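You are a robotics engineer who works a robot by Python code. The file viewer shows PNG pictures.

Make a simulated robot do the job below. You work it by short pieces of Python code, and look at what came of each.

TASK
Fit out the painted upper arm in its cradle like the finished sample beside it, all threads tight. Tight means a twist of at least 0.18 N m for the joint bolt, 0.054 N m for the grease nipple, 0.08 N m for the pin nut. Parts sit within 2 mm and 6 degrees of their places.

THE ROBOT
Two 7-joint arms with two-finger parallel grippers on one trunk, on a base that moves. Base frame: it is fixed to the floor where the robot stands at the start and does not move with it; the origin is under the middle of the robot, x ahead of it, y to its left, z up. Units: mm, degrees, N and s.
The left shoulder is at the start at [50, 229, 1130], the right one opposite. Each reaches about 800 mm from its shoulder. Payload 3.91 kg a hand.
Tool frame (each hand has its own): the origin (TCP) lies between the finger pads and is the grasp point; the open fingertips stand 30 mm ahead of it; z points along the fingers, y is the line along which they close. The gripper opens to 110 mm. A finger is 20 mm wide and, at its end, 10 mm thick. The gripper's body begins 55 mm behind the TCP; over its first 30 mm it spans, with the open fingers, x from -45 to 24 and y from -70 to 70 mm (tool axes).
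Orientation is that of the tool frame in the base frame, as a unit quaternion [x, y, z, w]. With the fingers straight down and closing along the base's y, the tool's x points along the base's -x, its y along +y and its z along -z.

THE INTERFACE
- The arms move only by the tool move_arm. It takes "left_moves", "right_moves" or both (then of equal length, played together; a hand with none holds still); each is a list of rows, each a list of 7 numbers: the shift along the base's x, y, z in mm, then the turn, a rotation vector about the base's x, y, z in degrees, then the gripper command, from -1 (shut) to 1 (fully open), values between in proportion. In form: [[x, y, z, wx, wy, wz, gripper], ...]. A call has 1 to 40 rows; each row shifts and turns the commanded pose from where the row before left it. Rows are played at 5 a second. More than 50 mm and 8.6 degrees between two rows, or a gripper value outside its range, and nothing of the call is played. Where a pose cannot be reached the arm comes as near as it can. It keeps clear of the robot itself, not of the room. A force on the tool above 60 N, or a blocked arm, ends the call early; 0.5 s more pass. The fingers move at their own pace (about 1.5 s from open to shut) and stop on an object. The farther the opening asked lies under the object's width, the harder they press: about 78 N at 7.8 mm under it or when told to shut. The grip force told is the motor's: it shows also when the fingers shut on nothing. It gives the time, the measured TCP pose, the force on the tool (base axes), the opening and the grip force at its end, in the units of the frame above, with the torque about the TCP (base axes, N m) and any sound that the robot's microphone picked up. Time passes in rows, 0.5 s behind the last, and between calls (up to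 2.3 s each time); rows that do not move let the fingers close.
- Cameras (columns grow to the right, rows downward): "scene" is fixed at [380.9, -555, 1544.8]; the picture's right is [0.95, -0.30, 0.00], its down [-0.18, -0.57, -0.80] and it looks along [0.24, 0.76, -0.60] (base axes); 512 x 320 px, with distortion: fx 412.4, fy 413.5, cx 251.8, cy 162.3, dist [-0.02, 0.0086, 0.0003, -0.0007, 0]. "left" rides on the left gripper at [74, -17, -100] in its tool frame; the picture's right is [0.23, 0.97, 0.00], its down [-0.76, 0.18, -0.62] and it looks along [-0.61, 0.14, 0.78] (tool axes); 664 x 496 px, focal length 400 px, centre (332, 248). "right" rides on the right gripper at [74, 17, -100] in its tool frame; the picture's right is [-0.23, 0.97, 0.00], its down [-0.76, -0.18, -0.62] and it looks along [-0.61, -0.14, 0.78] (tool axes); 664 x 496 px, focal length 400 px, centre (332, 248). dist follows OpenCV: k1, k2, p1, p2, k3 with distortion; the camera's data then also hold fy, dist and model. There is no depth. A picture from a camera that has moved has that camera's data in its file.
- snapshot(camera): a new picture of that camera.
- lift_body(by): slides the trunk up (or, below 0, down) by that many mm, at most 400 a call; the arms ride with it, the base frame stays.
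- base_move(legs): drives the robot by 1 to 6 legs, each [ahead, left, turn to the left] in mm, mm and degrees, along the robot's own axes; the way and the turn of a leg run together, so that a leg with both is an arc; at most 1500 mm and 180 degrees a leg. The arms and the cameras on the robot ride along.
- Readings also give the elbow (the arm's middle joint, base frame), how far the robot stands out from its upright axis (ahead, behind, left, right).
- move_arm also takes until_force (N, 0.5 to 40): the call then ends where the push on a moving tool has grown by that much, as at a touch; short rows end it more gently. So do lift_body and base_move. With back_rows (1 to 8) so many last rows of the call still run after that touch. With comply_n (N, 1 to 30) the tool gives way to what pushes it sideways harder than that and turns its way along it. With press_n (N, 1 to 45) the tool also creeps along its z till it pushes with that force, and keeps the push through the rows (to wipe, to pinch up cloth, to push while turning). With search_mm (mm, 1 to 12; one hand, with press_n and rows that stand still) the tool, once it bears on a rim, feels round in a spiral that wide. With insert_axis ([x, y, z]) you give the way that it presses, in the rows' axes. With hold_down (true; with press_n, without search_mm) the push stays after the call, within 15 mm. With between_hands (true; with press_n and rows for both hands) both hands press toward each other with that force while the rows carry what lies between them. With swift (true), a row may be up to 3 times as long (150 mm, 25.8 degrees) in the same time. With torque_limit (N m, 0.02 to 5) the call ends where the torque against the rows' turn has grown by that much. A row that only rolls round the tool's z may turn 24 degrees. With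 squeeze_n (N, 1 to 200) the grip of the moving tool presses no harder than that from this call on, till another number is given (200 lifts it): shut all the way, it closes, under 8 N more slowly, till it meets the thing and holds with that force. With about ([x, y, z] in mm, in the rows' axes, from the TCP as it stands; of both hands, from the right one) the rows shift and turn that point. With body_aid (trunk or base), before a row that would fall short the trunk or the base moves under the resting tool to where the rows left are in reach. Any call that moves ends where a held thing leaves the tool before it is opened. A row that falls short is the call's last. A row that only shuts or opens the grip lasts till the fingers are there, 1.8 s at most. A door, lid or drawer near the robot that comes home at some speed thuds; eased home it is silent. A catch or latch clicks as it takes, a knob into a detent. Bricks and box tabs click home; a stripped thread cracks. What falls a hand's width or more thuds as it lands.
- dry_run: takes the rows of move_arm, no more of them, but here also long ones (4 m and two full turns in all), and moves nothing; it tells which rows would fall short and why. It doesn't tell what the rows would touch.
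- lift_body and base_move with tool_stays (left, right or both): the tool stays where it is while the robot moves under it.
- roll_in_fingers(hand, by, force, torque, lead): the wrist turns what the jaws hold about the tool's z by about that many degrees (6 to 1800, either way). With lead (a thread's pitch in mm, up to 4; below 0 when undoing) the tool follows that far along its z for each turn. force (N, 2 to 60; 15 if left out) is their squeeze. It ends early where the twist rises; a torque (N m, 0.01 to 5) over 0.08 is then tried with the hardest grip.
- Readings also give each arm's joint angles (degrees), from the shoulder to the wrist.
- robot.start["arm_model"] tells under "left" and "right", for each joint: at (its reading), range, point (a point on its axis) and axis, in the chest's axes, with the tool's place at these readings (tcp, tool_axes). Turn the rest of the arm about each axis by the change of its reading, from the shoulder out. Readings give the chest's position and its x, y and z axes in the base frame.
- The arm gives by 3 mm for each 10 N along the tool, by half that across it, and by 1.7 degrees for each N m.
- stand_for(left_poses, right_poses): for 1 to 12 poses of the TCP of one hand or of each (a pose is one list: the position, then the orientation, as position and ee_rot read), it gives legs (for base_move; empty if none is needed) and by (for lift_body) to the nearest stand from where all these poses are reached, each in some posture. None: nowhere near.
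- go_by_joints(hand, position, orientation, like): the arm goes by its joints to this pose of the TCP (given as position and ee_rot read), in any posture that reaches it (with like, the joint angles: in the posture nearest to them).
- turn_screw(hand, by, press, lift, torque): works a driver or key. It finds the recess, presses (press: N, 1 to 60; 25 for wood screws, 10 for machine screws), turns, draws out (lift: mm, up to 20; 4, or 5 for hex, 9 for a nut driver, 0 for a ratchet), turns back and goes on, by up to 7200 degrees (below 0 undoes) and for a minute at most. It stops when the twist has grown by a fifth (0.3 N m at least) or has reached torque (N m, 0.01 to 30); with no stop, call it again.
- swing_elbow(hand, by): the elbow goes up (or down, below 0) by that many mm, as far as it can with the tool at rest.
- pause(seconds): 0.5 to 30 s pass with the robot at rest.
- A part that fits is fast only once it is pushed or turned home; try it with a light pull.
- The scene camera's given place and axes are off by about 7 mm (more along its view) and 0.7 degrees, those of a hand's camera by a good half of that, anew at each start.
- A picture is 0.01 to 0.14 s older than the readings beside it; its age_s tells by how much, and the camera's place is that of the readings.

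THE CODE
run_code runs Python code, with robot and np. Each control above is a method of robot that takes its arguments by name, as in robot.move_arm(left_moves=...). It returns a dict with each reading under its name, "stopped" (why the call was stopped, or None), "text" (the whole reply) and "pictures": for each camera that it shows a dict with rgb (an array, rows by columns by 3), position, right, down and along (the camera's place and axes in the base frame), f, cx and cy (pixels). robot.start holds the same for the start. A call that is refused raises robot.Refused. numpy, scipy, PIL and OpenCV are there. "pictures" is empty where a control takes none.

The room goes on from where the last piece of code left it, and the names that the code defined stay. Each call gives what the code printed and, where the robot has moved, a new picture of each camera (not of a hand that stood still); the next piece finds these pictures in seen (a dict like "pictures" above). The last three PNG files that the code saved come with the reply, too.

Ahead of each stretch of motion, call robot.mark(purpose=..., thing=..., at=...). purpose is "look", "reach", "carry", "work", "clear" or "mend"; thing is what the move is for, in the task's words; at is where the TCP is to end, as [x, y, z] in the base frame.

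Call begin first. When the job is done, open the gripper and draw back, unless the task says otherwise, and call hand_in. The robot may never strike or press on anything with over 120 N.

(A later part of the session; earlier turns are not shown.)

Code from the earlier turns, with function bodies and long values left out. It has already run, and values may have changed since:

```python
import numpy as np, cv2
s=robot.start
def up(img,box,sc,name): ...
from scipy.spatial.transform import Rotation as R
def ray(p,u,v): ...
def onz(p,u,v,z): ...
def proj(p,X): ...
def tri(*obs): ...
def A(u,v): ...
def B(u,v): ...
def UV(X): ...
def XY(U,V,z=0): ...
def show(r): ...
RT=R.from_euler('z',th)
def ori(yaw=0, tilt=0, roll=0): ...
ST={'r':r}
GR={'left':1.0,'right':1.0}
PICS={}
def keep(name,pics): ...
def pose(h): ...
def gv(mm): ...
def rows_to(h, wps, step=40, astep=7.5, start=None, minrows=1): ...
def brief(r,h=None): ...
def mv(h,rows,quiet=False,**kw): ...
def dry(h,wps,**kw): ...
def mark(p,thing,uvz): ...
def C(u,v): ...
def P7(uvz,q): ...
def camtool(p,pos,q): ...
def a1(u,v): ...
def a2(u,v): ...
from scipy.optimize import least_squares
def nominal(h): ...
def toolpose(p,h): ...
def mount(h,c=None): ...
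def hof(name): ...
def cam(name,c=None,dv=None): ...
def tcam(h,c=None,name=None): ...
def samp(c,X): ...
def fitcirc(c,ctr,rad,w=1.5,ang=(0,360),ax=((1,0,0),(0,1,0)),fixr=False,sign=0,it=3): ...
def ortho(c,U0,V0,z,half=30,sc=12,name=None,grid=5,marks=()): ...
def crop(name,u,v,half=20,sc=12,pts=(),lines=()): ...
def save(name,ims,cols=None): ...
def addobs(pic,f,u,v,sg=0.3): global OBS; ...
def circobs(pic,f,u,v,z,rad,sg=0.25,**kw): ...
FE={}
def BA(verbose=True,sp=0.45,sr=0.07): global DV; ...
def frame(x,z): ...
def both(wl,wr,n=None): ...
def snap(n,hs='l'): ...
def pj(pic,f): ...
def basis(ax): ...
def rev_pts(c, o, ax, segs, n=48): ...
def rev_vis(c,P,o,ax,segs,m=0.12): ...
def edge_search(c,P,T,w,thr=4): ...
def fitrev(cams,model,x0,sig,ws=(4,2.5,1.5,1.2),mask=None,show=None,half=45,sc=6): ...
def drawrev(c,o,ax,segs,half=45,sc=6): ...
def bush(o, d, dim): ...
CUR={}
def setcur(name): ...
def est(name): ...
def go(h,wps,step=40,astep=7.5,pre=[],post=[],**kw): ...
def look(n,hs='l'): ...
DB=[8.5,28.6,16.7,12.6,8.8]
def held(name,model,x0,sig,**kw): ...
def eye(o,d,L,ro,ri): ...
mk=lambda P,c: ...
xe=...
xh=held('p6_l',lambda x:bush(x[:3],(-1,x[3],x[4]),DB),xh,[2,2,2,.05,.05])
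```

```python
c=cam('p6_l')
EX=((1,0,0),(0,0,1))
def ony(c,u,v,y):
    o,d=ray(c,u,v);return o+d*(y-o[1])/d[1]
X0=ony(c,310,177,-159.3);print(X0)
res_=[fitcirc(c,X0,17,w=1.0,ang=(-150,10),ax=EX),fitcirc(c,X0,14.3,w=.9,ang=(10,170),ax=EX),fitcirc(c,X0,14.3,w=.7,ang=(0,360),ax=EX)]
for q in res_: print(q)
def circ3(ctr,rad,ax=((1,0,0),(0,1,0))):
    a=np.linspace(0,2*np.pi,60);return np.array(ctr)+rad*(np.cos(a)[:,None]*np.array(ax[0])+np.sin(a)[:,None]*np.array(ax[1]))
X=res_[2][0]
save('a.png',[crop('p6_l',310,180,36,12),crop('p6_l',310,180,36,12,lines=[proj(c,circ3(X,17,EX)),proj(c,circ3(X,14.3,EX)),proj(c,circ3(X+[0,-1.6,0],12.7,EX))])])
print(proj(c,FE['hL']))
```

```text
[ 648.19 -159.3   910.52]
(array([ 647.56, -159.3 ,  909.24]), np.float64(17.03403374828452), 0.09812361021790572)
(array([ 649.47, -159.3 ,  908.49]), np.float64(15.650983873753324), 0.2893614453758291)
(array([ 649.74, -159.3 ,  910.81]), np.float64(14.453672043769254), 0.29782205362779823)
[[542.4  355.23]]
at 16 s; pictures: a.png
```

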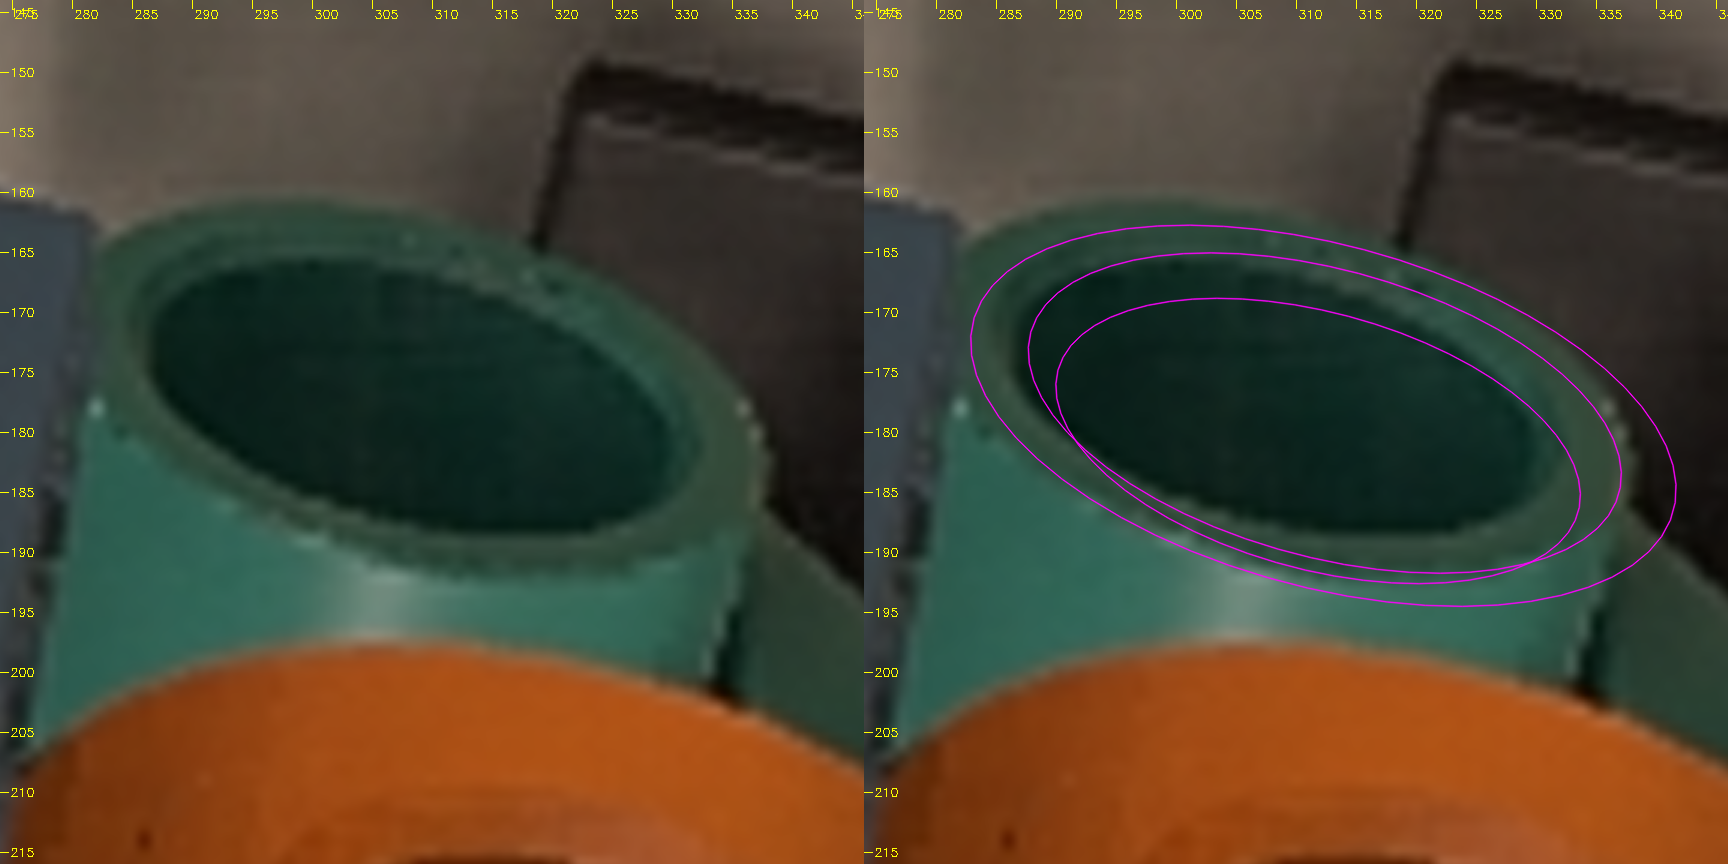

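```python
mark('carry','bush',(647.3,-123.3,923.7))
r=go('left',[((647.3,-123.3,945),ori(-90),None,30),((647.3,-123.3,923.7),None,None,11)])
look('p7','lr')
c=cam('p7_l');cr=cam('p7_r')
EL=np.array([647.5,-181.2,909.4])
def bw(c,xh,d=-1): return bush(c['P']+c['Q']@xh[:3],c['Q']@np.array([d,xh[3],xh[4]]),DB)
print(bw(c,xh)[:2])
save('a.png',[crop('p7_l',305,280,60,7,lines=[proj(c,circ3(EL+[0,21.9,0],17,EX))]),crop('p7_r',255,45,42,10,lines=[proj(cr,circ3(EL-[0,21.9,0],17,EX)),proj(cr,circ3(c['P']+c['Q']@(xh[:3]-[8.5,0,0]),16.7,EX))])])
```

```text
left UVz [ 647.33 -124.13  922.1 ] rotvec [ -0.27  -0.08 -90.4 ] F [-0.6  -0.94  0.1 ] T [0.02 0.   0.  ] gap 32.3 gf 77.4 elbow [ 593.15  129.1  1270.8 ] J [-49.8, 137.0, 42.5, 139.1, 97.4, -57.9, -8.4]
t 17.1 stopped None chest [ 351.91 -302.23 1129.3 ]
  > left joints allow a turn about the tool's z of: [160.0, -180.0]
p7 l pic pose [ 647.53 -125.12  923.89] [ -0.12  -0.01 -90.34]
p7 r pic pose [ 841.8  -551.   1059.45] [ 50.7   62.47 -66.54]
(array([ 647.65, -127.04,  908.73]), array([-0.01, -1.  ,  0.  ]))
at 17 s; pictures: scene, left, a.png
```

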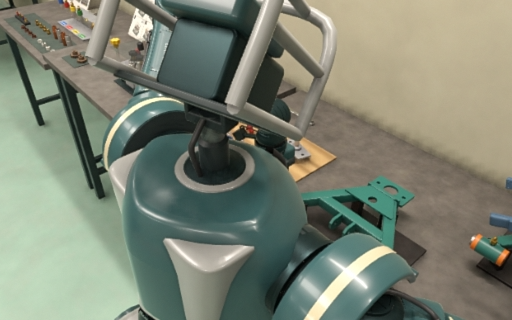

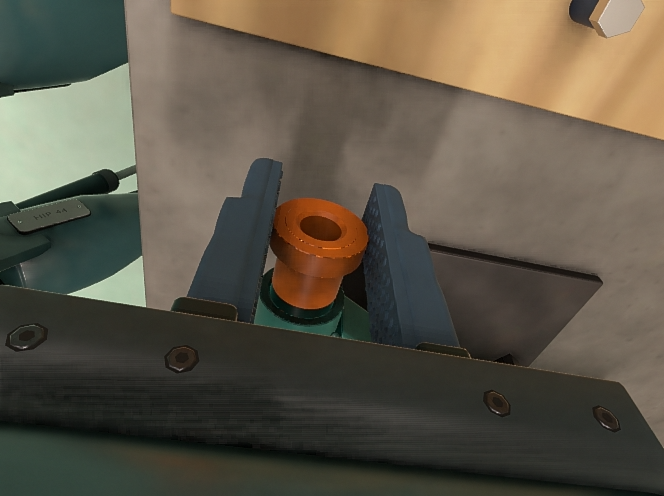

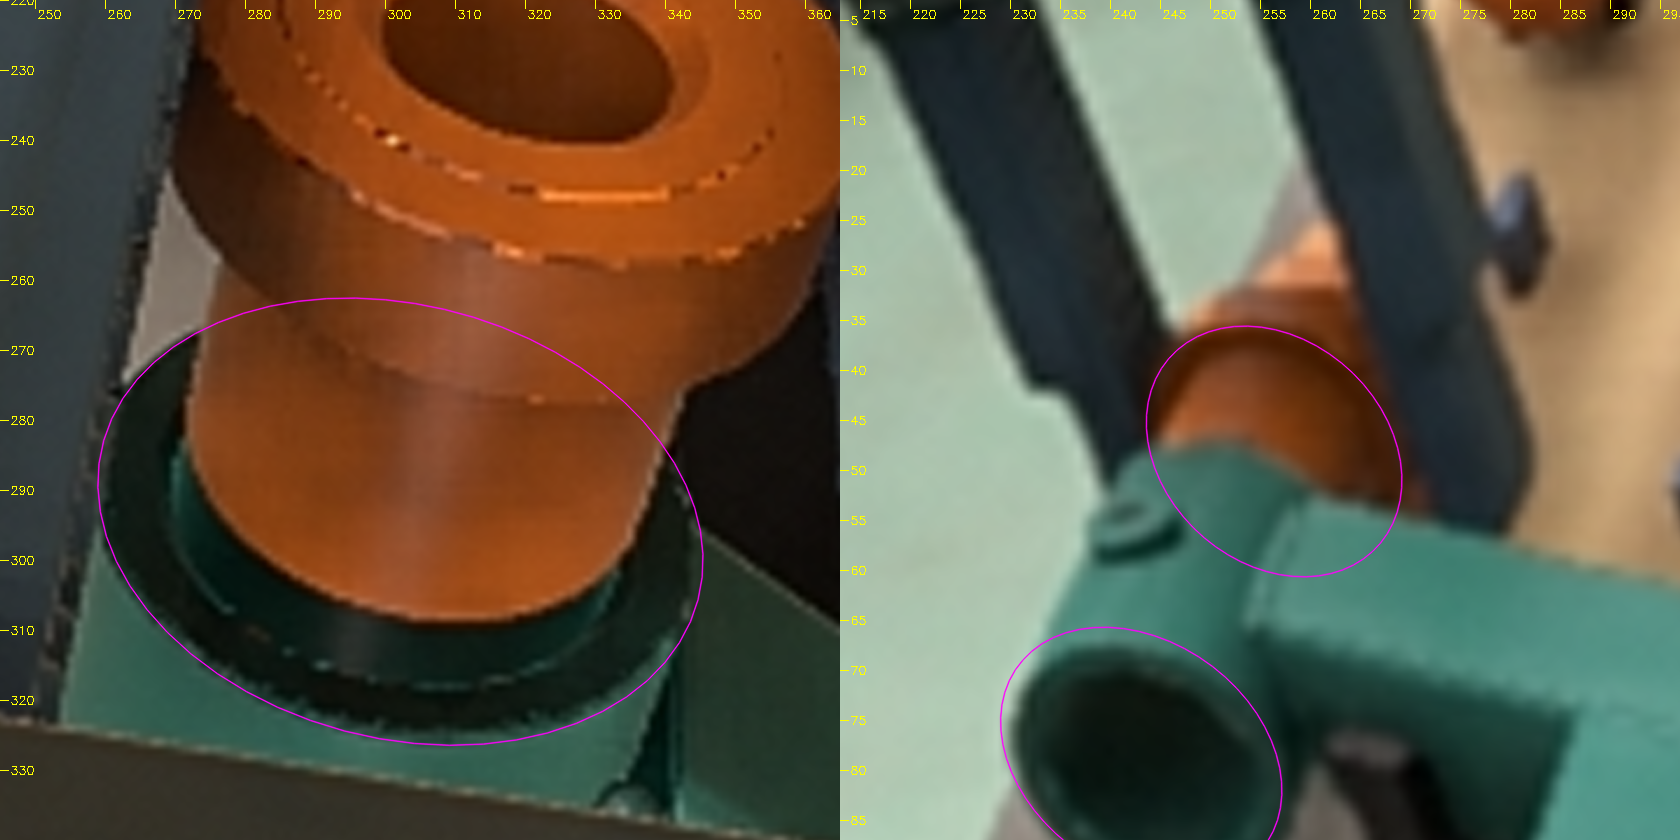

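```python
def rel(h,d,n=1,g=None,rv=(0,0,0)):
    g=GR[h] if g is None else g
    return [[float(x) for x in list(XY(*d)/n)+list(XY(*rv)/n)]+[float(g)]]*n
def still(h,n=1,g=None): return rel(h,(0,0,0),n,g)
mark('work','bush',(647.3,-148.4,923.5))
CUR.clear()
r=mv('left',rel('left',(0,-25,0),10),until_force=10)
look('p8','lr')
save('a.png',[crop('p8_l',305,260,70,6),crop('p8_r',255,55,42,10)])
```

```text
left UVz [ 646.36 -147.9   922.2 ] rotvec [ -0.25   0.05 -90.4 ] F [-1.75  2.87 -2.  ] T [0.   0.03 0.03] gap 32.3 gf 78.4 elbow [ 611.19  104.34 1277.3 ] J [-51.9, 142.7, 45.5, 137.7, 98.5, -56.3, -4.2]
t 19.5 stopped None chest [ 351.44 -303.66 1129.8 ]
  > left joints allow a turn about the tool's z of: [170.0, -170.0]
p8 l pic pose [ 647.45 -147.02  922.33] [ -0.15   0.17 -90.34]
p8 r pic pose [ 841.67 -550.84 1059.64] [ 50.7   62.46 -66.53]
at 20 s; pictures: scene, left, a.png
```

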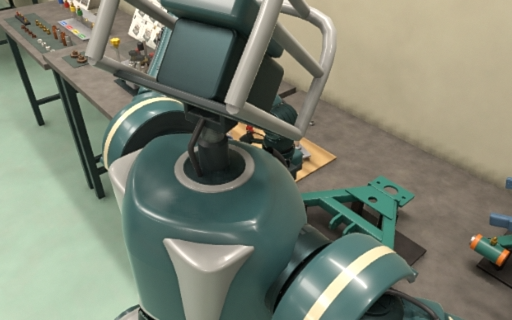

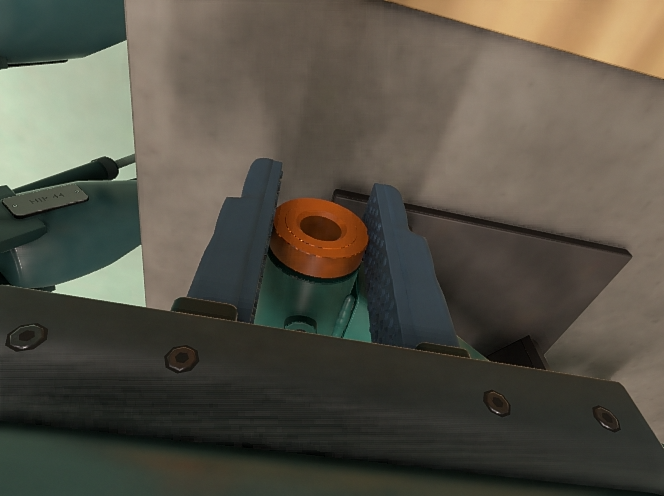

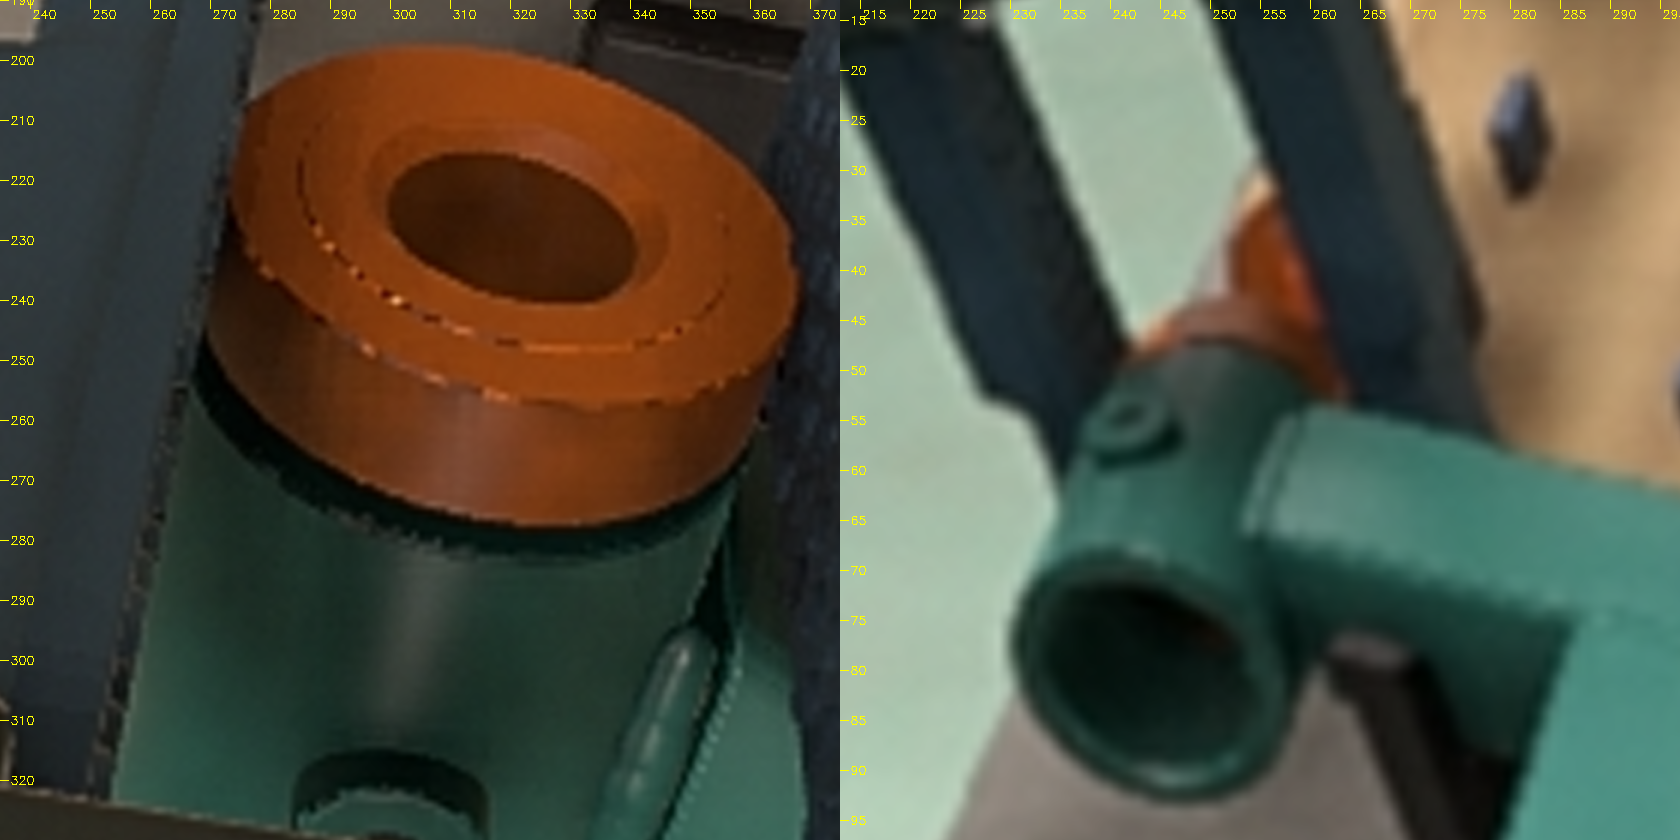

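```python
CUR.clear()
r=mv('left',rel('left',(0,-7,0),7),until_force=20)
look('p9','lr')
save('a.png',[crop('p9_l',305,260,70,6),crop('p9_r',255,55,42,10)])
def shift(n1,n2,box):
    x0,y0,x1,y1=box;a=cv2.cvtColor(PICS[n1]['rgb'],cv2.COLOR_RGB2GRAY).astype(np.float32);b=cv2.cvtColor(PICS[n2]['rgb'],cv2.COLOR_RGB2GRAY).astype(np.float32)
    W=np.array([[1,0,x0],[0,1,y0]],np.float32)
    cc,W=cv2.findTransformECC(a[y0:y1,x0:x1],b,W,cv2.MOTION_TRANSLATION);return W[:,2]-[x0,y0],round(cc,3)
for n in('p7_r','p8_r','p9_r'): print(n,'plate',shift('p3_r',n,(405,70,475,160)),'base',shift('p3_r',n,(215,255,410,290)),'lugs',shift('p3_r',n,(228,100,275,165)))
```

```text
left UVz [ 646.73 -148.59  920.9 ] rotvec [  0.05   0.25 -89.82] F [-0.71 15.6  -2.9 ] T [-0.02 -0.06  0.18] gap 32.3 gf 77.9 elbow [ 614.68   98.29 1277.3 ] J [-52.0, 143.7, 45.9, 137.6, 98.7, -56.3, -3.0]
t 21.1 stopped None chest [ 351.65 -302.34 1130.6 ]
  > left joints allow a turn about the tool's z of: [170.0, -170.0]
  > heard: snap
p9 l pic pose [ 647.91 -149.86  922.58] [  0.07   0.37 -89.83]
p9 r pic pose [ 841.58 -549.01 1060.56] [ 50.67  62.49 -66.62]
p7_r plate (array([0.16, 0.31]), 0.993) base (array([-0.37, -0.33]), 0.995) lugs (array([ 0.18, -0.53]), 0.976)
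p8_r plate (array([0.41, 0.66]), 0.993) base (array([-0.21,  0.  ]), 0.997) lugs (array([ 0.37, -0.  ]), 0.977)
p9_r plate (array([0.12, 1.21]), 0.99) base (array([-0.58,  0.87]), 0.994) lugs (array([-0.27,  0.53]), 0.977)
at 21 s; pictures: scene, a.png
```

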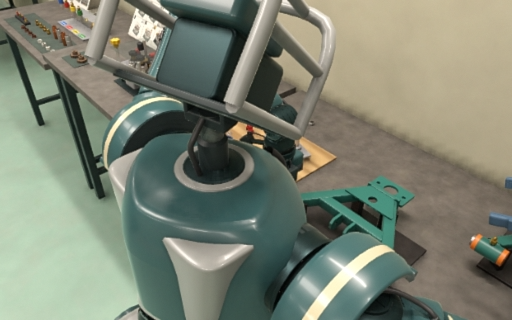

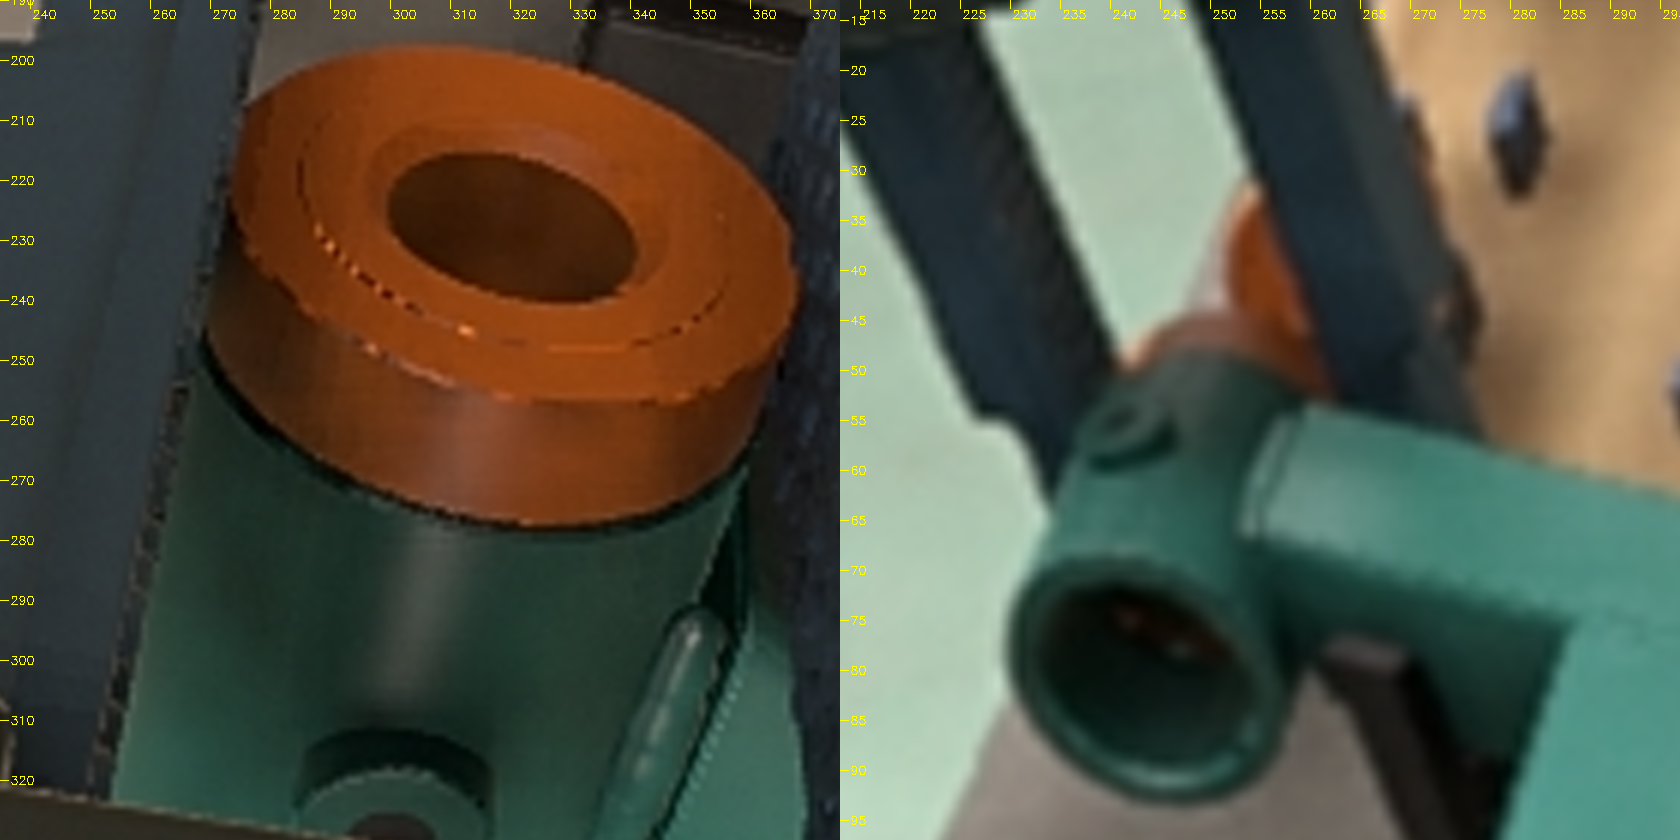

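```python
CUR.clear()
r=mv('left',rel('left',(0,7,0),4))
```

```text
left UVz [ 646.9  -148.44  921.  ] rotvec [  0.05   0.25 -89.82] F [ 0.33 -1.32 -5.7 ] T [0.17 0.05 0.23] gap 32.3 gf 78.1 elbow [ 614.56   95.86 1275.7 ] J [-51.8, 143.3, 45.6, 137.7, 98.6, -56.2, -3.3]
t 22.0 stopped None chest [ 352.28 -301.85 1130.  ]
  > left joints allow a turn about the tool's z of: [170.0, -170.0]
at 22 s; pictures: scene
```

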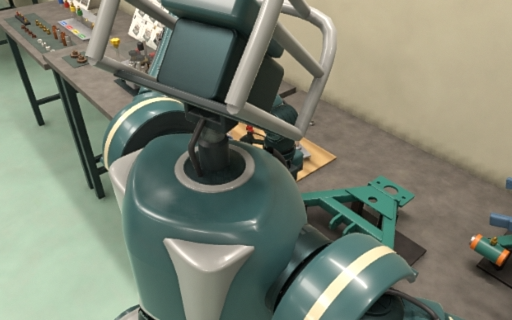

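```python
r=mv('left',rel('left',(0,2,0),1))
look('p10')
print(shift('p9_l','p10_l',(275,285,345,325)))
```

```text
left UVz [ 648.07 -147.94  921.8 ] rotvec [ -0.08   0.27 -90.24] F [ 0.03 -7.13 -8.8 ] T [0.14 0.04 0.15] gap 32.3 gf 77.9 elbow [ 612.38  103.54 1278.5 ] J [-51.8, 142.9, 45.3, 137.8, 98.5, -56.0, -3.9]
t 22.6 stopped None chest [ 352.46 -302.46 1130.  ]
  > left joints allow a turn about the tool's z of: [160.0, -170.0]
p10 l pic pose [ 648.73 -149.13  922.93] [ -0.15   0.07 -90.21]
(array([-0.07, -0.16]), 0.995)
at 23 s; pictures: scene
```

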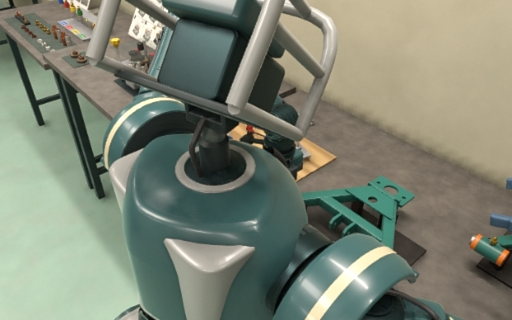

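```python
a=ortho(cam('p1_r'),665,-415,921,40,10);b=ortho(cam('p1_r'),665,-197,921,40,10)
save('a.png',[a,b])
save('b.png',[ortho(cam('s1_r'),885,-770,921,45,9),ortho(cam('p3_r'),665,-197,921,45,9)])
```

```text
at 23 s; pictures: a.png, b.png
```

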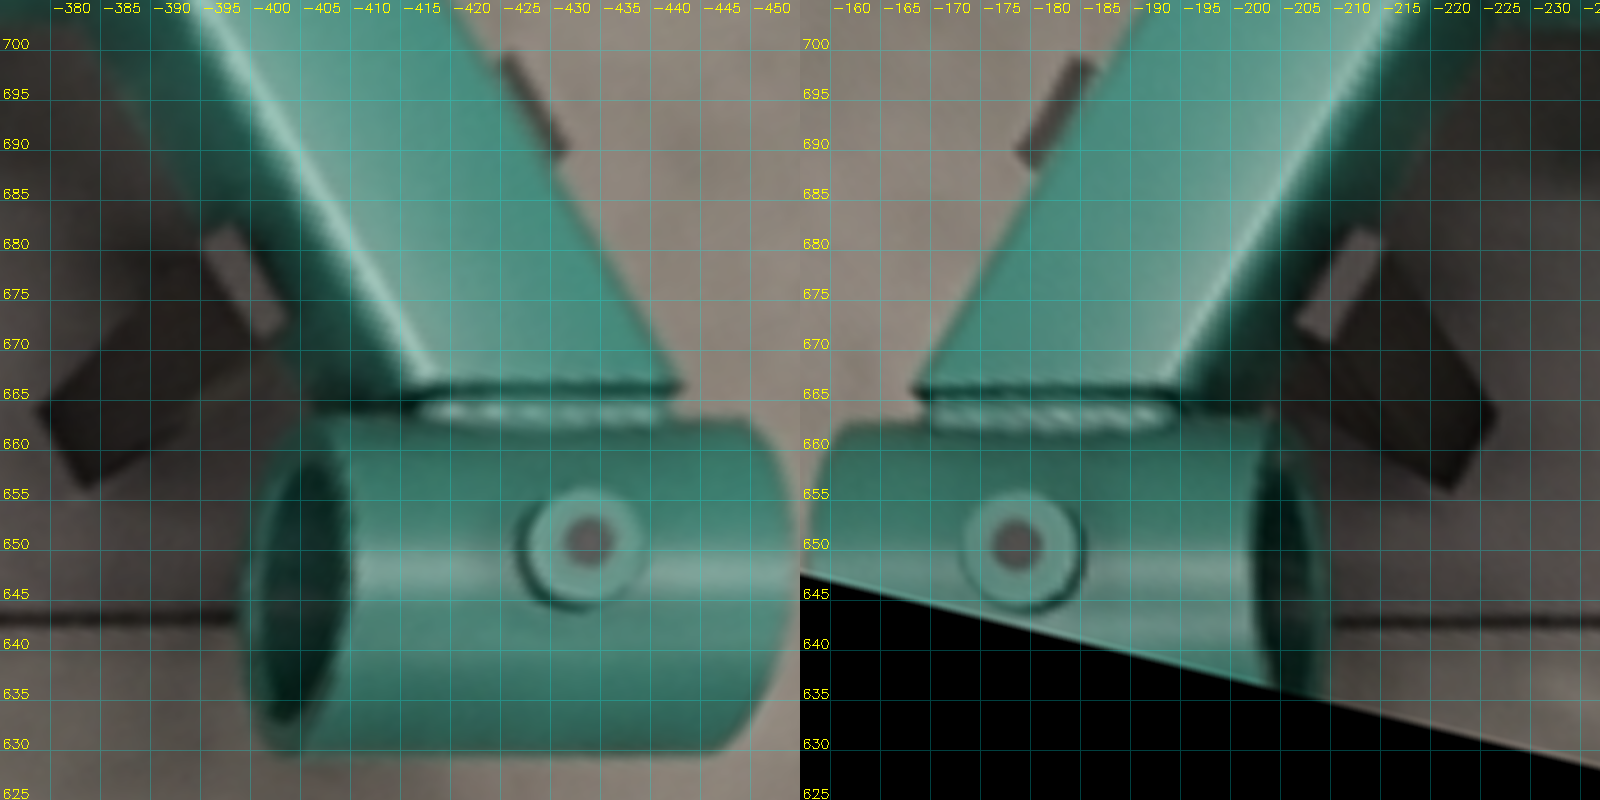

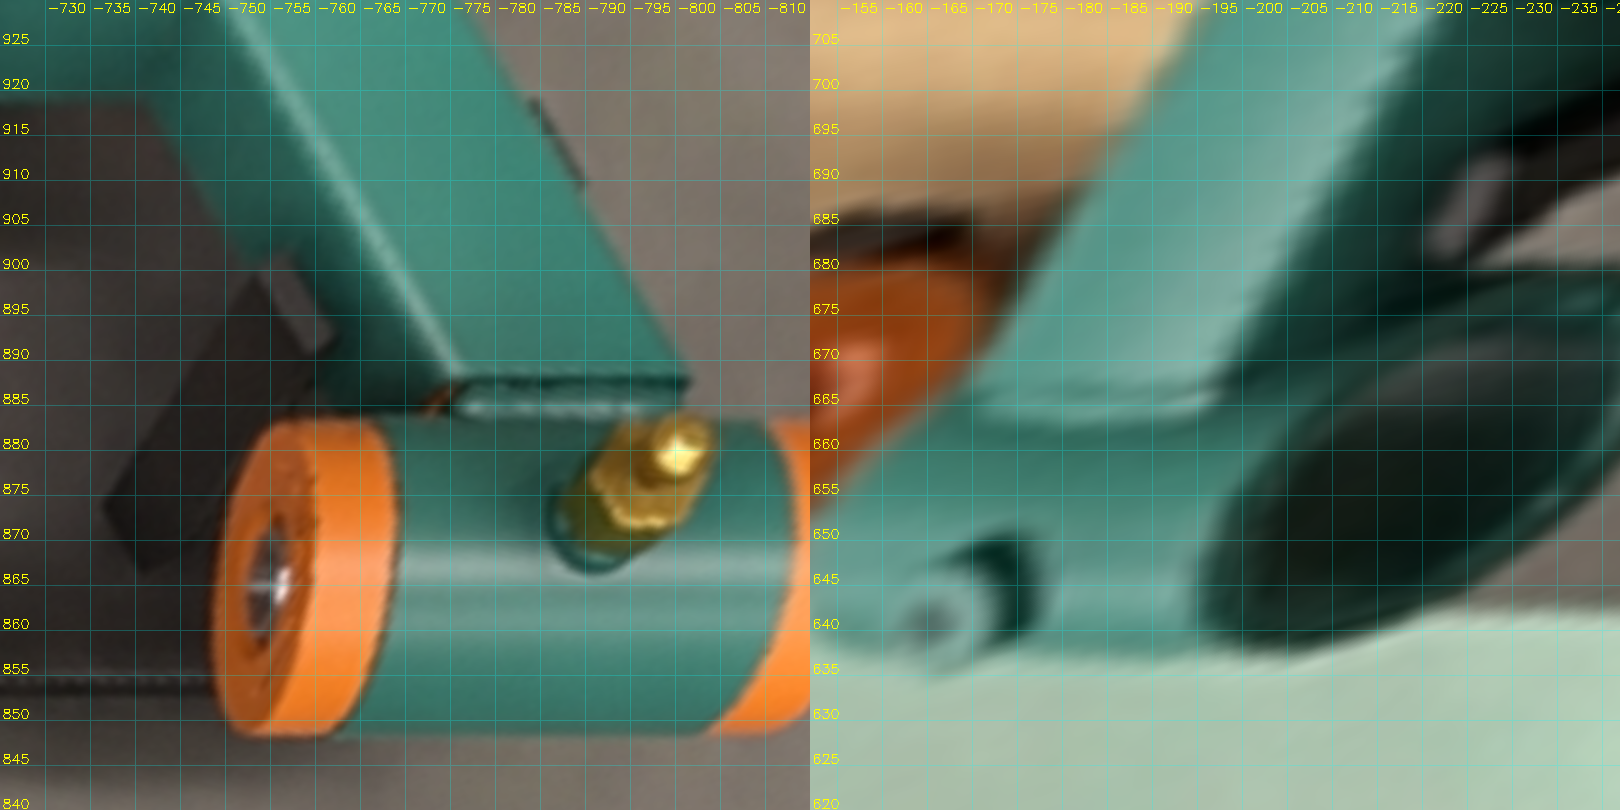

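```python
mark('clear','bush',(647.5,-147,992))
CUR.clear()
r=mv('left',still('left',1,gv(46)))
r=robot.lift_body(by=70,tool_stays='right');ST['r']=r;brief(r)
look('p11','lr')
```

```text
left UVz [ 646.94 -147.27  923.  ] rotvec [ -0.08   0.27 -90.24] F [ 0.43 -0.28 -0.2 ] T [-0.01  0.05 -0.01] gap 46.5 gf 0.2 elbow [ 612.38  103.54 1278.5 ] J [-51.8, 143.0, 45.4, 137.8, 98.5, -56.1, -3.8]
t 23.6 stopped None chest [ 351.96 -301.83 1130.  ]
  > left_mean force: [0.14, -0.37, -0.65]
  > right_mean force: [-0.28, -0.29, -0.13]
  > left joints allow a turn about the tool's z of: [170.0, -170.0]
left UVz [ 646.68 -147.38  991.  ] rotvec [ -0.08   0.27 -90.24] F [ 0.04  0.09 -0.1 ] T [-0.01 -0.02  0.05] gap 46.5 gf 0.0 elbow [ 612.12   99.44 1351.3 ] J [-51.8, 143.0, 45.3, 137.8, 98.5, -56.0, -3.9]
right UVz [ 840.41 -549.86 1059.5 ] rotvec [ 50.76  62.51 -66.46] F [-0.04 -0.09 -0.4 ] T [0.03 0.01 0.  ] gap 110.1 gf 0.0 elbow [ 581.15 -779.14 1147.6 ] J [73.1, 55.9, -79.8, 69.4, -22.1, 86.8, -96.1]
t 25.3 stopped None chest [ 351.81 -301.66 1200.1 ]
p11 l pic pose [ 648.11 -147.27  992.16] [ -0.22   0.18 -90.19]
p11 r pic pose [ 840.44 -548.93 1059.65] [ 50.86  62.56 -66.56]
at 25 s; pictures: scene, left
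```

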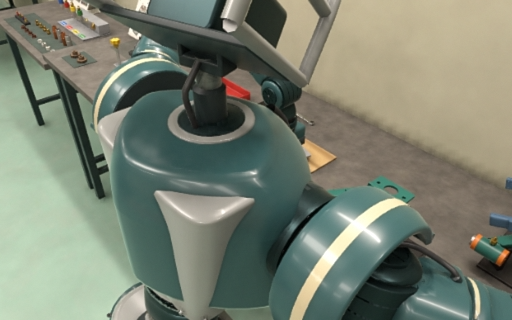

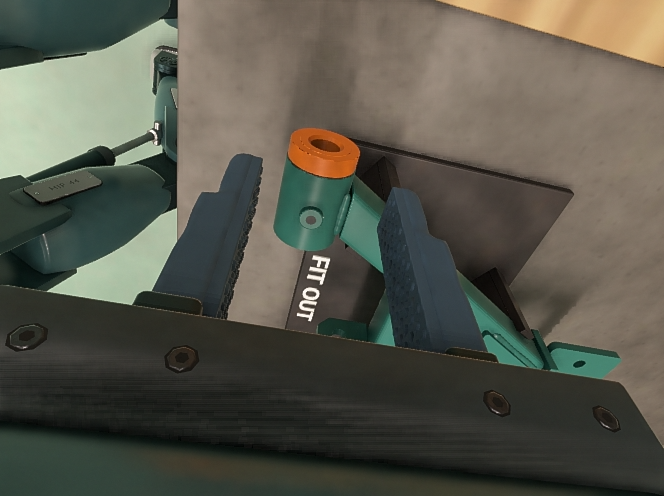

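```python
c=cam('p11_l')
x=fitrev([c],lambda x:(x[:3],(0,-1,0),[(0,8.5,16.7,16.7,8.8),(8.6,8.6+x[3],17,17,0)]),[647.5,-150.8,909.4,43.5],[2,2,2,2],ws=(2.5,1.5,1.2),show='a.png',half=70,sc=6)
circobs('p11_l','nL',311,219.3,928.5,2.5,w=.8)
circobs('p11_l','hL',579,363.5,912,3.4,w=1.2,sg=.5);circobs('p6_l','hL',542,354,912,3.4,w=1.2,sg=.5)
def tcp_for(X,q,xt): # TCP (table axes) that puts tool point xt at X
    return np.array(X,float)-(RT.inv()*q).apply(xt)
Q17=ori(-90,17)
w=[((612.6,-45,930),ori(-90),gv(46)),((612.6,-34.6,890.3),None,None),((612.6,-34.6,915),None,None),(tcp_for((647.5,-150,990),Q17,(4,0,25)),Q17,None),(tcp_for((647.5,-238,975),Q17,(4,0,25)),Q17,None),(tcp_for((647.5,-238,909.4),Q17,(4,0,25)),Q17,None),(tcp_for((647.5,-210,909.4),Q17,(4,0,25)),Q17,None)]
dry('left',w)
```

```text
fit [ 647.98 -148.85  910.84   43.47] med 0.21 n 219
p11_l nL [ 648.19 -181.33  928.5 ] 2.53 0.05 [-0.57  0.42]
p11_l hL [ 865.73 -269.79  912.  ] 4.15 0.08 [-0.28  0.16]
p6_l hL [ 865.7  -269.17  912.  ] 4.12 0.08 [-0.31 -0.48]
left hand would fall short: row 8, 9, 10, 11, 15, 16 (row 8: joint 4 at its end (1 is at the shoulder); short by 23.0 mm and 3.0 degrees; another posture of the arm reaches the last pose; with body_aid the robot looks for a place from which the rows are in reach)
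at 25 s; pictures: scene, a.png
```

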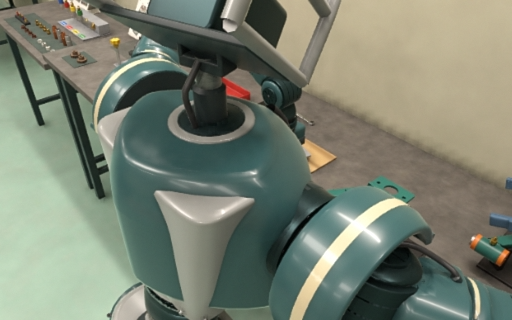

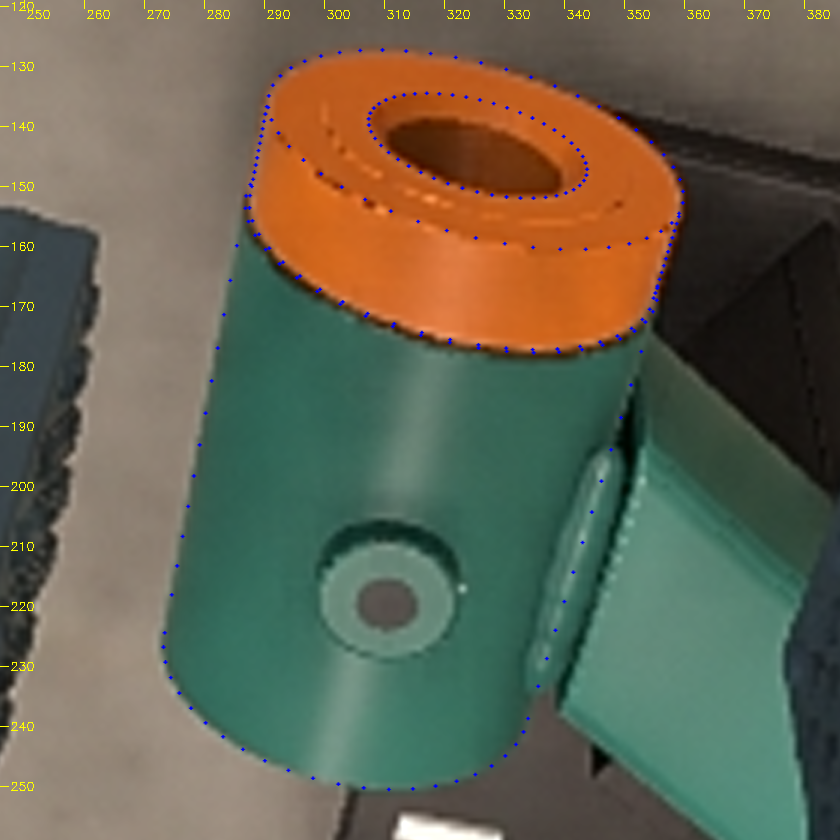

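```python
BA(verbose=False,sp=.6)
for f in('nL','hL','hR','J','G'): print(f,FE[f])
w=[((612.6,-40,925),ori(-90),gv(46)),((612.6,-34.6,890.3),None,None),((615,-38,915),None,None),((660,-140,985),ori(-90,2),None),((655,-242,985),ori(-90,8),None),(tcp_for((647.5,-240,908.5),Q17,(4,0,25)),Q17,None),(tcp_for((647.5,-210,908.5),Q17,(4,0,25)),Q17,None)]
print(len(rows_to('left',w)))
dry('left',w)
```

```text
L [ 0.92  1.6   1.77 -0.16  0.4  -0.84] [0.25 0.25 0.38 0.07 0.09 0.08]
R [-3.44 -3.03  3.59 -0.28 -0.66  0.35] [0.25 0.3  0.4  0.1  0.09 0.08]
finger [ 9.5  29.89] rms 0.47945644824863026
  big ('p0_l', 'cubeA') [-0.62  1.36]
left finger res [ 0.08  0.36 -0.03 -0.08  0.15 -0.15  0.12  0.06  0.22  0.1  -0.23 -0.23]
right finger res [-0.2  -0.13  0.23 -0.15 -0.08 -0.14  0.    0.31]
nL [ 648.59 -181.1   928.8 ]
hL [ 867.44 -270.53  911.74]
hR [ 867.51 -340.25  912.02]
J [ 867.57 -305.51  911.66]
G [ 793.85 -305.56  925.37]
16
left hand would fall short: row 12, 13, 14, 15 (row 12: joint 1, 2 at its end (1 is at the shoulder); short by 14.0 mm and 1.0 degrees; another posture of the arm reaches the last pose; with body_aid the robot looks for a place from which the rows are in reach)
at 25 s; pictures: scene
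```

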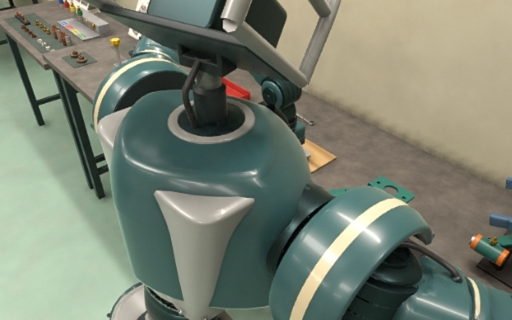

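```python
AM=s['arm_model']
def fk(h,J):
    m=AM[h];Rm=np.eye(3);t=np.zeros(3);pts=[]
    for i in range(7):
        p=np.array(m['point'][i]);a=np.array(m['axis'][i]);a=a/np.linalg.norm(a)
        pts.append(Rm@p+t)
        Ri=R.from_rotvec(a*np.radians(J[i]-m['at'][i])).as_matrix()
        t=t+Rm@(p-Ri@p);Rm=Rm@Ri
    return Rm@np.array(m['tcp'])+t,Rm@np.array(m['tool_axes']).T,np.array(pts)
def chest(): return UV(ST['r']['chest position'])
def iks(h,X,q,ch=None,n=150,seed=0):
    ch=chest() if ch is None else np.array(ch);Q=(RT.inv()*q).as_matrix();lo,hi=np.array(AM[h]['range']).T;rng=np.random.default_rng(seed);out=[]
    for k in range(n):
        J0=lo+(hi-lo)*rng.uniform(.03,.97,7)
        def f(J):
            p,Rm,_=fk(h,J);return np.concatenate([p+ch-X,R.from_matrix(Rm@Q.T).as_rotvec()*300])
        o=least_squares(f,J0,bounds=(lo,hi),max_nfev=60)
        if o.cost<.5: out.append((o.x,fk(h,o.x)[2][3]+ch,np.min(np.minimum(o.x-lo,hi-o.x))))
    return out
def showik(h,X,q,ch=None,n=60):
    o=iks(h,np.array(X,float),q,ch,n);o.sort(key=lambda e:(e[0][1]>90,e[1][2]));last=None
    print('--',X)
    for J,e,m in o:
        if last is None or np.abs(J-last).max()>22: print(np.round(J),np.round(e),round(m));last=J
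p,Rm,pts=fk('left',ST['r']['left_joint angles']);print(p+chest(),pts[3]+chest())
showik('left',(612.6,-34.6,890),ori(-90))
showik('left',tcp_for((647.5,-210,908.5),Q17,(4,0,25)),Q17)
showik('left',(647.5,-490,923),ori(-90))
showik('left',(867,-340,950),ori(0))
```

```text
[ 646.82 -145.87  991.93] [ 611.81  102.51 1347.38]
-- (612.6, -34.6, 890)
[  -8.   42.   -8.  140. -136.  115.  130.] [389. 131. 966.] 0
[  -8.   43.   -9.  140.   45. -114.  -49.] [391. 138. 972.] 1
[  7.  67. -31. 140.  58. -93. -33.] [ 435.  209. 1072.] 4
[  11.   69.  -36.  140. -122.   92.  148.] [ 441.  212. 1082.] 4
[ 39.  76. -67. 140.  62. -82. -26.] [ 467.  223. 1132.] 4
[  64.   77.  -94.  140. -117.   76.  157.] [ 482.  225. 1159.] 4
[  84.   76. -115.  140.   64.  -72.  -21.] [ 495.  223. 1181.] 4
[ 103.   72. -136.  140. -115.   66.  162.] [ 513.  217. 1210.] 4
[ 110.   69. -144.  140.   66.  -62.  -16.] [ 523.  212. 1226.] 3
[ 111.   68. -145.  140. -114.   62.  164.] [ 525.  211. 1229.] 2
[ -59.  120.   21.  140. -114.   53.  169.] [ 550.  192. 1268.] 3
[-51. 142.   6. 140.  63. -32.   4.] [ 605.  116. 1340.] 4
-- [ 640.19 -214.    932.41]
[  43.   30.  -71.  140.   38. -115.   -2.] [ 596.   64. 1000.] 0
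[ 75.  32. -99. 140.  53. -95.  18.] [ 664.   76. 1124.] 4
[  82.   31. -105.  140. -125.   89. -158.] [ 675.   69. 1158.] 4
[  96.   26. -117.  140.   58.  -78.   30.] [ 687.   48. 1220.] 4
[ 117.   11. -135.  140. -119.   56. -136.] [ 681.  -27. 1327.] 4
-- (647.5, -490, 923)
[  45.  -23.  -69.   80.   38. -113.   -6.] [ 604. -211. 1010.] 0
[  69.  -19.  -89.   80. -111.   94. -172.] [ 670. -190. 1098.] 0
[ 77. -19. -95.  80.  77. -87.  10.] [ 680. -192. 1131.] 4
[  81.  -19.  -99.   80.  -97.   83. -169.] [ 684. -194. 1153.] 3
[  82.  -20. -100.   80.   84.  -82.   11.] [ 684. -195. 1159.] 3
[  85.  -20. -102.   80.  -93.   79. -169.] [ 685. -197. 1169.] 3
[  95.  -23. -110.   80.   99.  -69.   11.] [ 680. -210. 1218.] 0
[  96.  -23. -111.   80.  -80.   68. -169.] [ 679. -211. 1222.] 0
[  96.  -23. -111.   81.  100.  -68.   11.] [ 679. -211. 1222.] 0
-- (867, -340, 950)
[  52.  -17.  -30.   63.   15. -115.   38.] [ 643. -172. 1031.] 0
[  62.   -6.  -53.   63. -135.  107. -128.] [ 678. -119. 1065.] 8
[  62.   -5.  -54.   63.   46. -107.   53.] [ 679. -117. 1068.] 8
[ 81.   1. -87.  63.  81. -88.  62.] [ 709.  -85. 1153.] 24
[  86.    1.  -96.   63.  -90.   83. -118.] [ 711.  -86. 1179.] 24
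[ 88.   1. -98.  63.  92. -81.  62.] [ 712.  -86. 1184.] 24
[ 112.  -14. -145.   63.  -33.   55. -133.] [ 684. -160. 1296.] 2
[ 112.  -14. -146.   63.  148.  -55.   47.] [ 683. -161. 1297.] 1
at 25 s; pictures: none, as the robot has not moved
```

```python
def ik1(h,X,q,J0,ch=None,wj=.02):
    ch=chest() if ch is None else np.array(ch);Q=(RT.inv()*q).as_matrix();lo,hi=np.array(AM[h]['range']).T;J0=np.clip(np.array(J0,float),lo+.1,hi-.1)
    def f(J):
        p,Rm,_=fk(h,J);return np.concatenate([p+ch-X,R.from_matrix(Rm@Q.T).as_rotvec()*300,(J-J0)*wj])
    o=least_squares(f,J0,bounds=(lo,hi));return o.x,np.linalg.norm(o.fun[:6])
Jc=np.array(ST['r']['left_joint angles'])
for X,like in[((612.6,-34.6,930),[75,80,-105,140,70,-72,-21]),((625,-20,950),[60,80,-90,140,70,-75,-21]),((625,0,950),[20,80,-50,140,70,-85,-21])]:
    Jt,e=ik1('left',np.array(X),ori(-90),like);print(X,Jt,e)
    for t in np.linspace(0,1,9):
        p,Rm,pts=fk('left',Jc+(Jt-Jc)*t);print('  ',np.round(p+chest()),np.round(Rm[:,2],2),np.round(pts[3]+chest()))
```

```text
(612.6, -34.6, 930) [  80.11   78.79 -101.5   143.62   71.54  -79.18  -23.21] 0.0012158482517043176
   [ 647. -146.  992.] [-0.  0. -1.] [ 612.  103. 1347.]
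   [ 672.  -52. 1010.] [ 0.09  0.14 -0.99] [ 547.  140. 1374.]
   [ 666.   21. 1022.] [ 0.11  0.2  -0.97] [ 481.  173. 1372.]
   [ 646.   62. 1016.] [ 0.1   0.18 -0.98] [ 428.  200. 1346.]
   [626.  71. 996.] [ 0.08  0.11 -0.99] [ 394.  220. 1303.]
   [615.  53. 970.] [ 0.06  0.02 -1.  ] [ 386.  233. 1254.]
   [612.  20. 949.] [ 0.03 -0.05 -1.  ] [ 402.  238. 1212.]
   [612. -14. 936.] [ 0.01 -0.06 -1.  ] [ 436.  236. 1186.]
   [613. -35. 930.] [ 0. -0. -1.] [ 479.  228. 1183.]
(625, -20, 950) [ 68.42  81.44 -83.18 141.92  76.54 -83.59 -28.96] 0.002387925075004432
   [ 647. -146.  992.] [-0.  0. -1.] [ 612.  103. 1347.]
   [ 672.  -60. 1011.] [ 0.08  0.13 -0.99] [ 552.  138. 1372.]
   [ 670.    9. 1025.] [ 0.11  0.2  -0.97] [ 491.  170. 1372.]
   [ 654.   53. 1025.] [ 0.1   0.2  -0.98] [ 440.  196. 1350.]
   [ 636.   70. 1011.] [ 0.08  0.15 -0.99] [ 405.  217. 1313.]
   [624.  62. 990.] [ 0.06  0.07 -1.  ] [ 390.  230. 1268.]
   [620.  38. 970.] [ 0.04  0.   -1.  ] [ 398.  237. 1225.]
   [622.   7. 957.] [ 0.01 -0.03 -1.  ] [ 425.  237. 1193.]
   [625. -20. 950.] [ 0.  0. -1.] [ 464.  231. 1178.]
(625, 0, 950) [ 28.55  83.59 -41.94 140.86  76.15 -86.11 -34.95] 0.002734624145925664
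   [ 647. -146.  992.] [-0.  0. -1.] [ 612.  103. 1347.]
   [ 668.  -80. 1005.] [ 0.06  0.09 -0.99] [ 567.  136. 1360.]
   [ 672.  -23. 1015.] [ 0.09  0.16 -0.98] [ 521.  166. 1359.]
   [ 664.   19. 1017.] [ 0.09  0.18 -0.98] [ 480.  192. 1344.]
   [ 651.   45. 1010.] [ 0.08  0.17 -0.98] [ 446.  212. 1317.]
   [638.  54. 996.] [ 0.05  0.13 -0.99] [ 424.  226. 1281.]
   [629.  47. 979.] [ 0.03  0.08 -1.  ] [ 415.  235. 1241.]
   [625.  27. 963.] [ 0.01  0.04 -1.  ] [ 420.  237. 1201.]
   [625.  -0. 950.] [ 0.  0. -1.] [ 438.  234. 1165.]
at 25 s; pictures: none, as the robot has not moved
```

```python
def gj(h,X,q,like=None):
    CUR.pop(h,None)
    r=robot.go_by_joints(hand=h,position=[float(x) for x in XY(*X)],orientation=[float(x) for x in q.as_quat()],**({'like':[float(x) for x in like]} if like is not None else {}));ST['r']=r;brief(r,h);return r
mark('reach','bush',(612.6,-34.6,890.3))
r=gj('left',(616,-34.6,925),ori(-90),[62,78,-88,141,68,-79,-24])
look('p12')
DB=[8.5,28.6,16.75,12.6,8.8]
x=fitrev([cam('p12_l')],lambda x:bush(x[:3],(x[3],1,0),DB),[612.6,-30.6,865.3,0],[2,2,.5,.03],show='a.png',half=70,sc=6)
print(cam('p12_l')['P'])
```

```text
left UVz [616.15 -33.67 924.8 ] rotvec [  0.23  -0.17 -89.82] F [ 1.06  0.22 -0.4 ] T [0.02 0.   0.  ] gap 46.5 gf 0.1 elbow [ 470.83  225.44 1162.8 ] J [62.5, 79.1, -83.6, 143.0, 70.1, -81.8, -24.6]
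t 29.4 stopped None chest [ 349.79 -302.67 1198.4 ]
p12 l pic pose [615.83 -32.91 924.35] [  0.15  -0.24 -89.73]
fit [612.68 -29.62 865.45   0.  ] med 0.23 n 207
[615.99 -33.29 924.57]
at 29 s; pictures: scene, left, a.png
```

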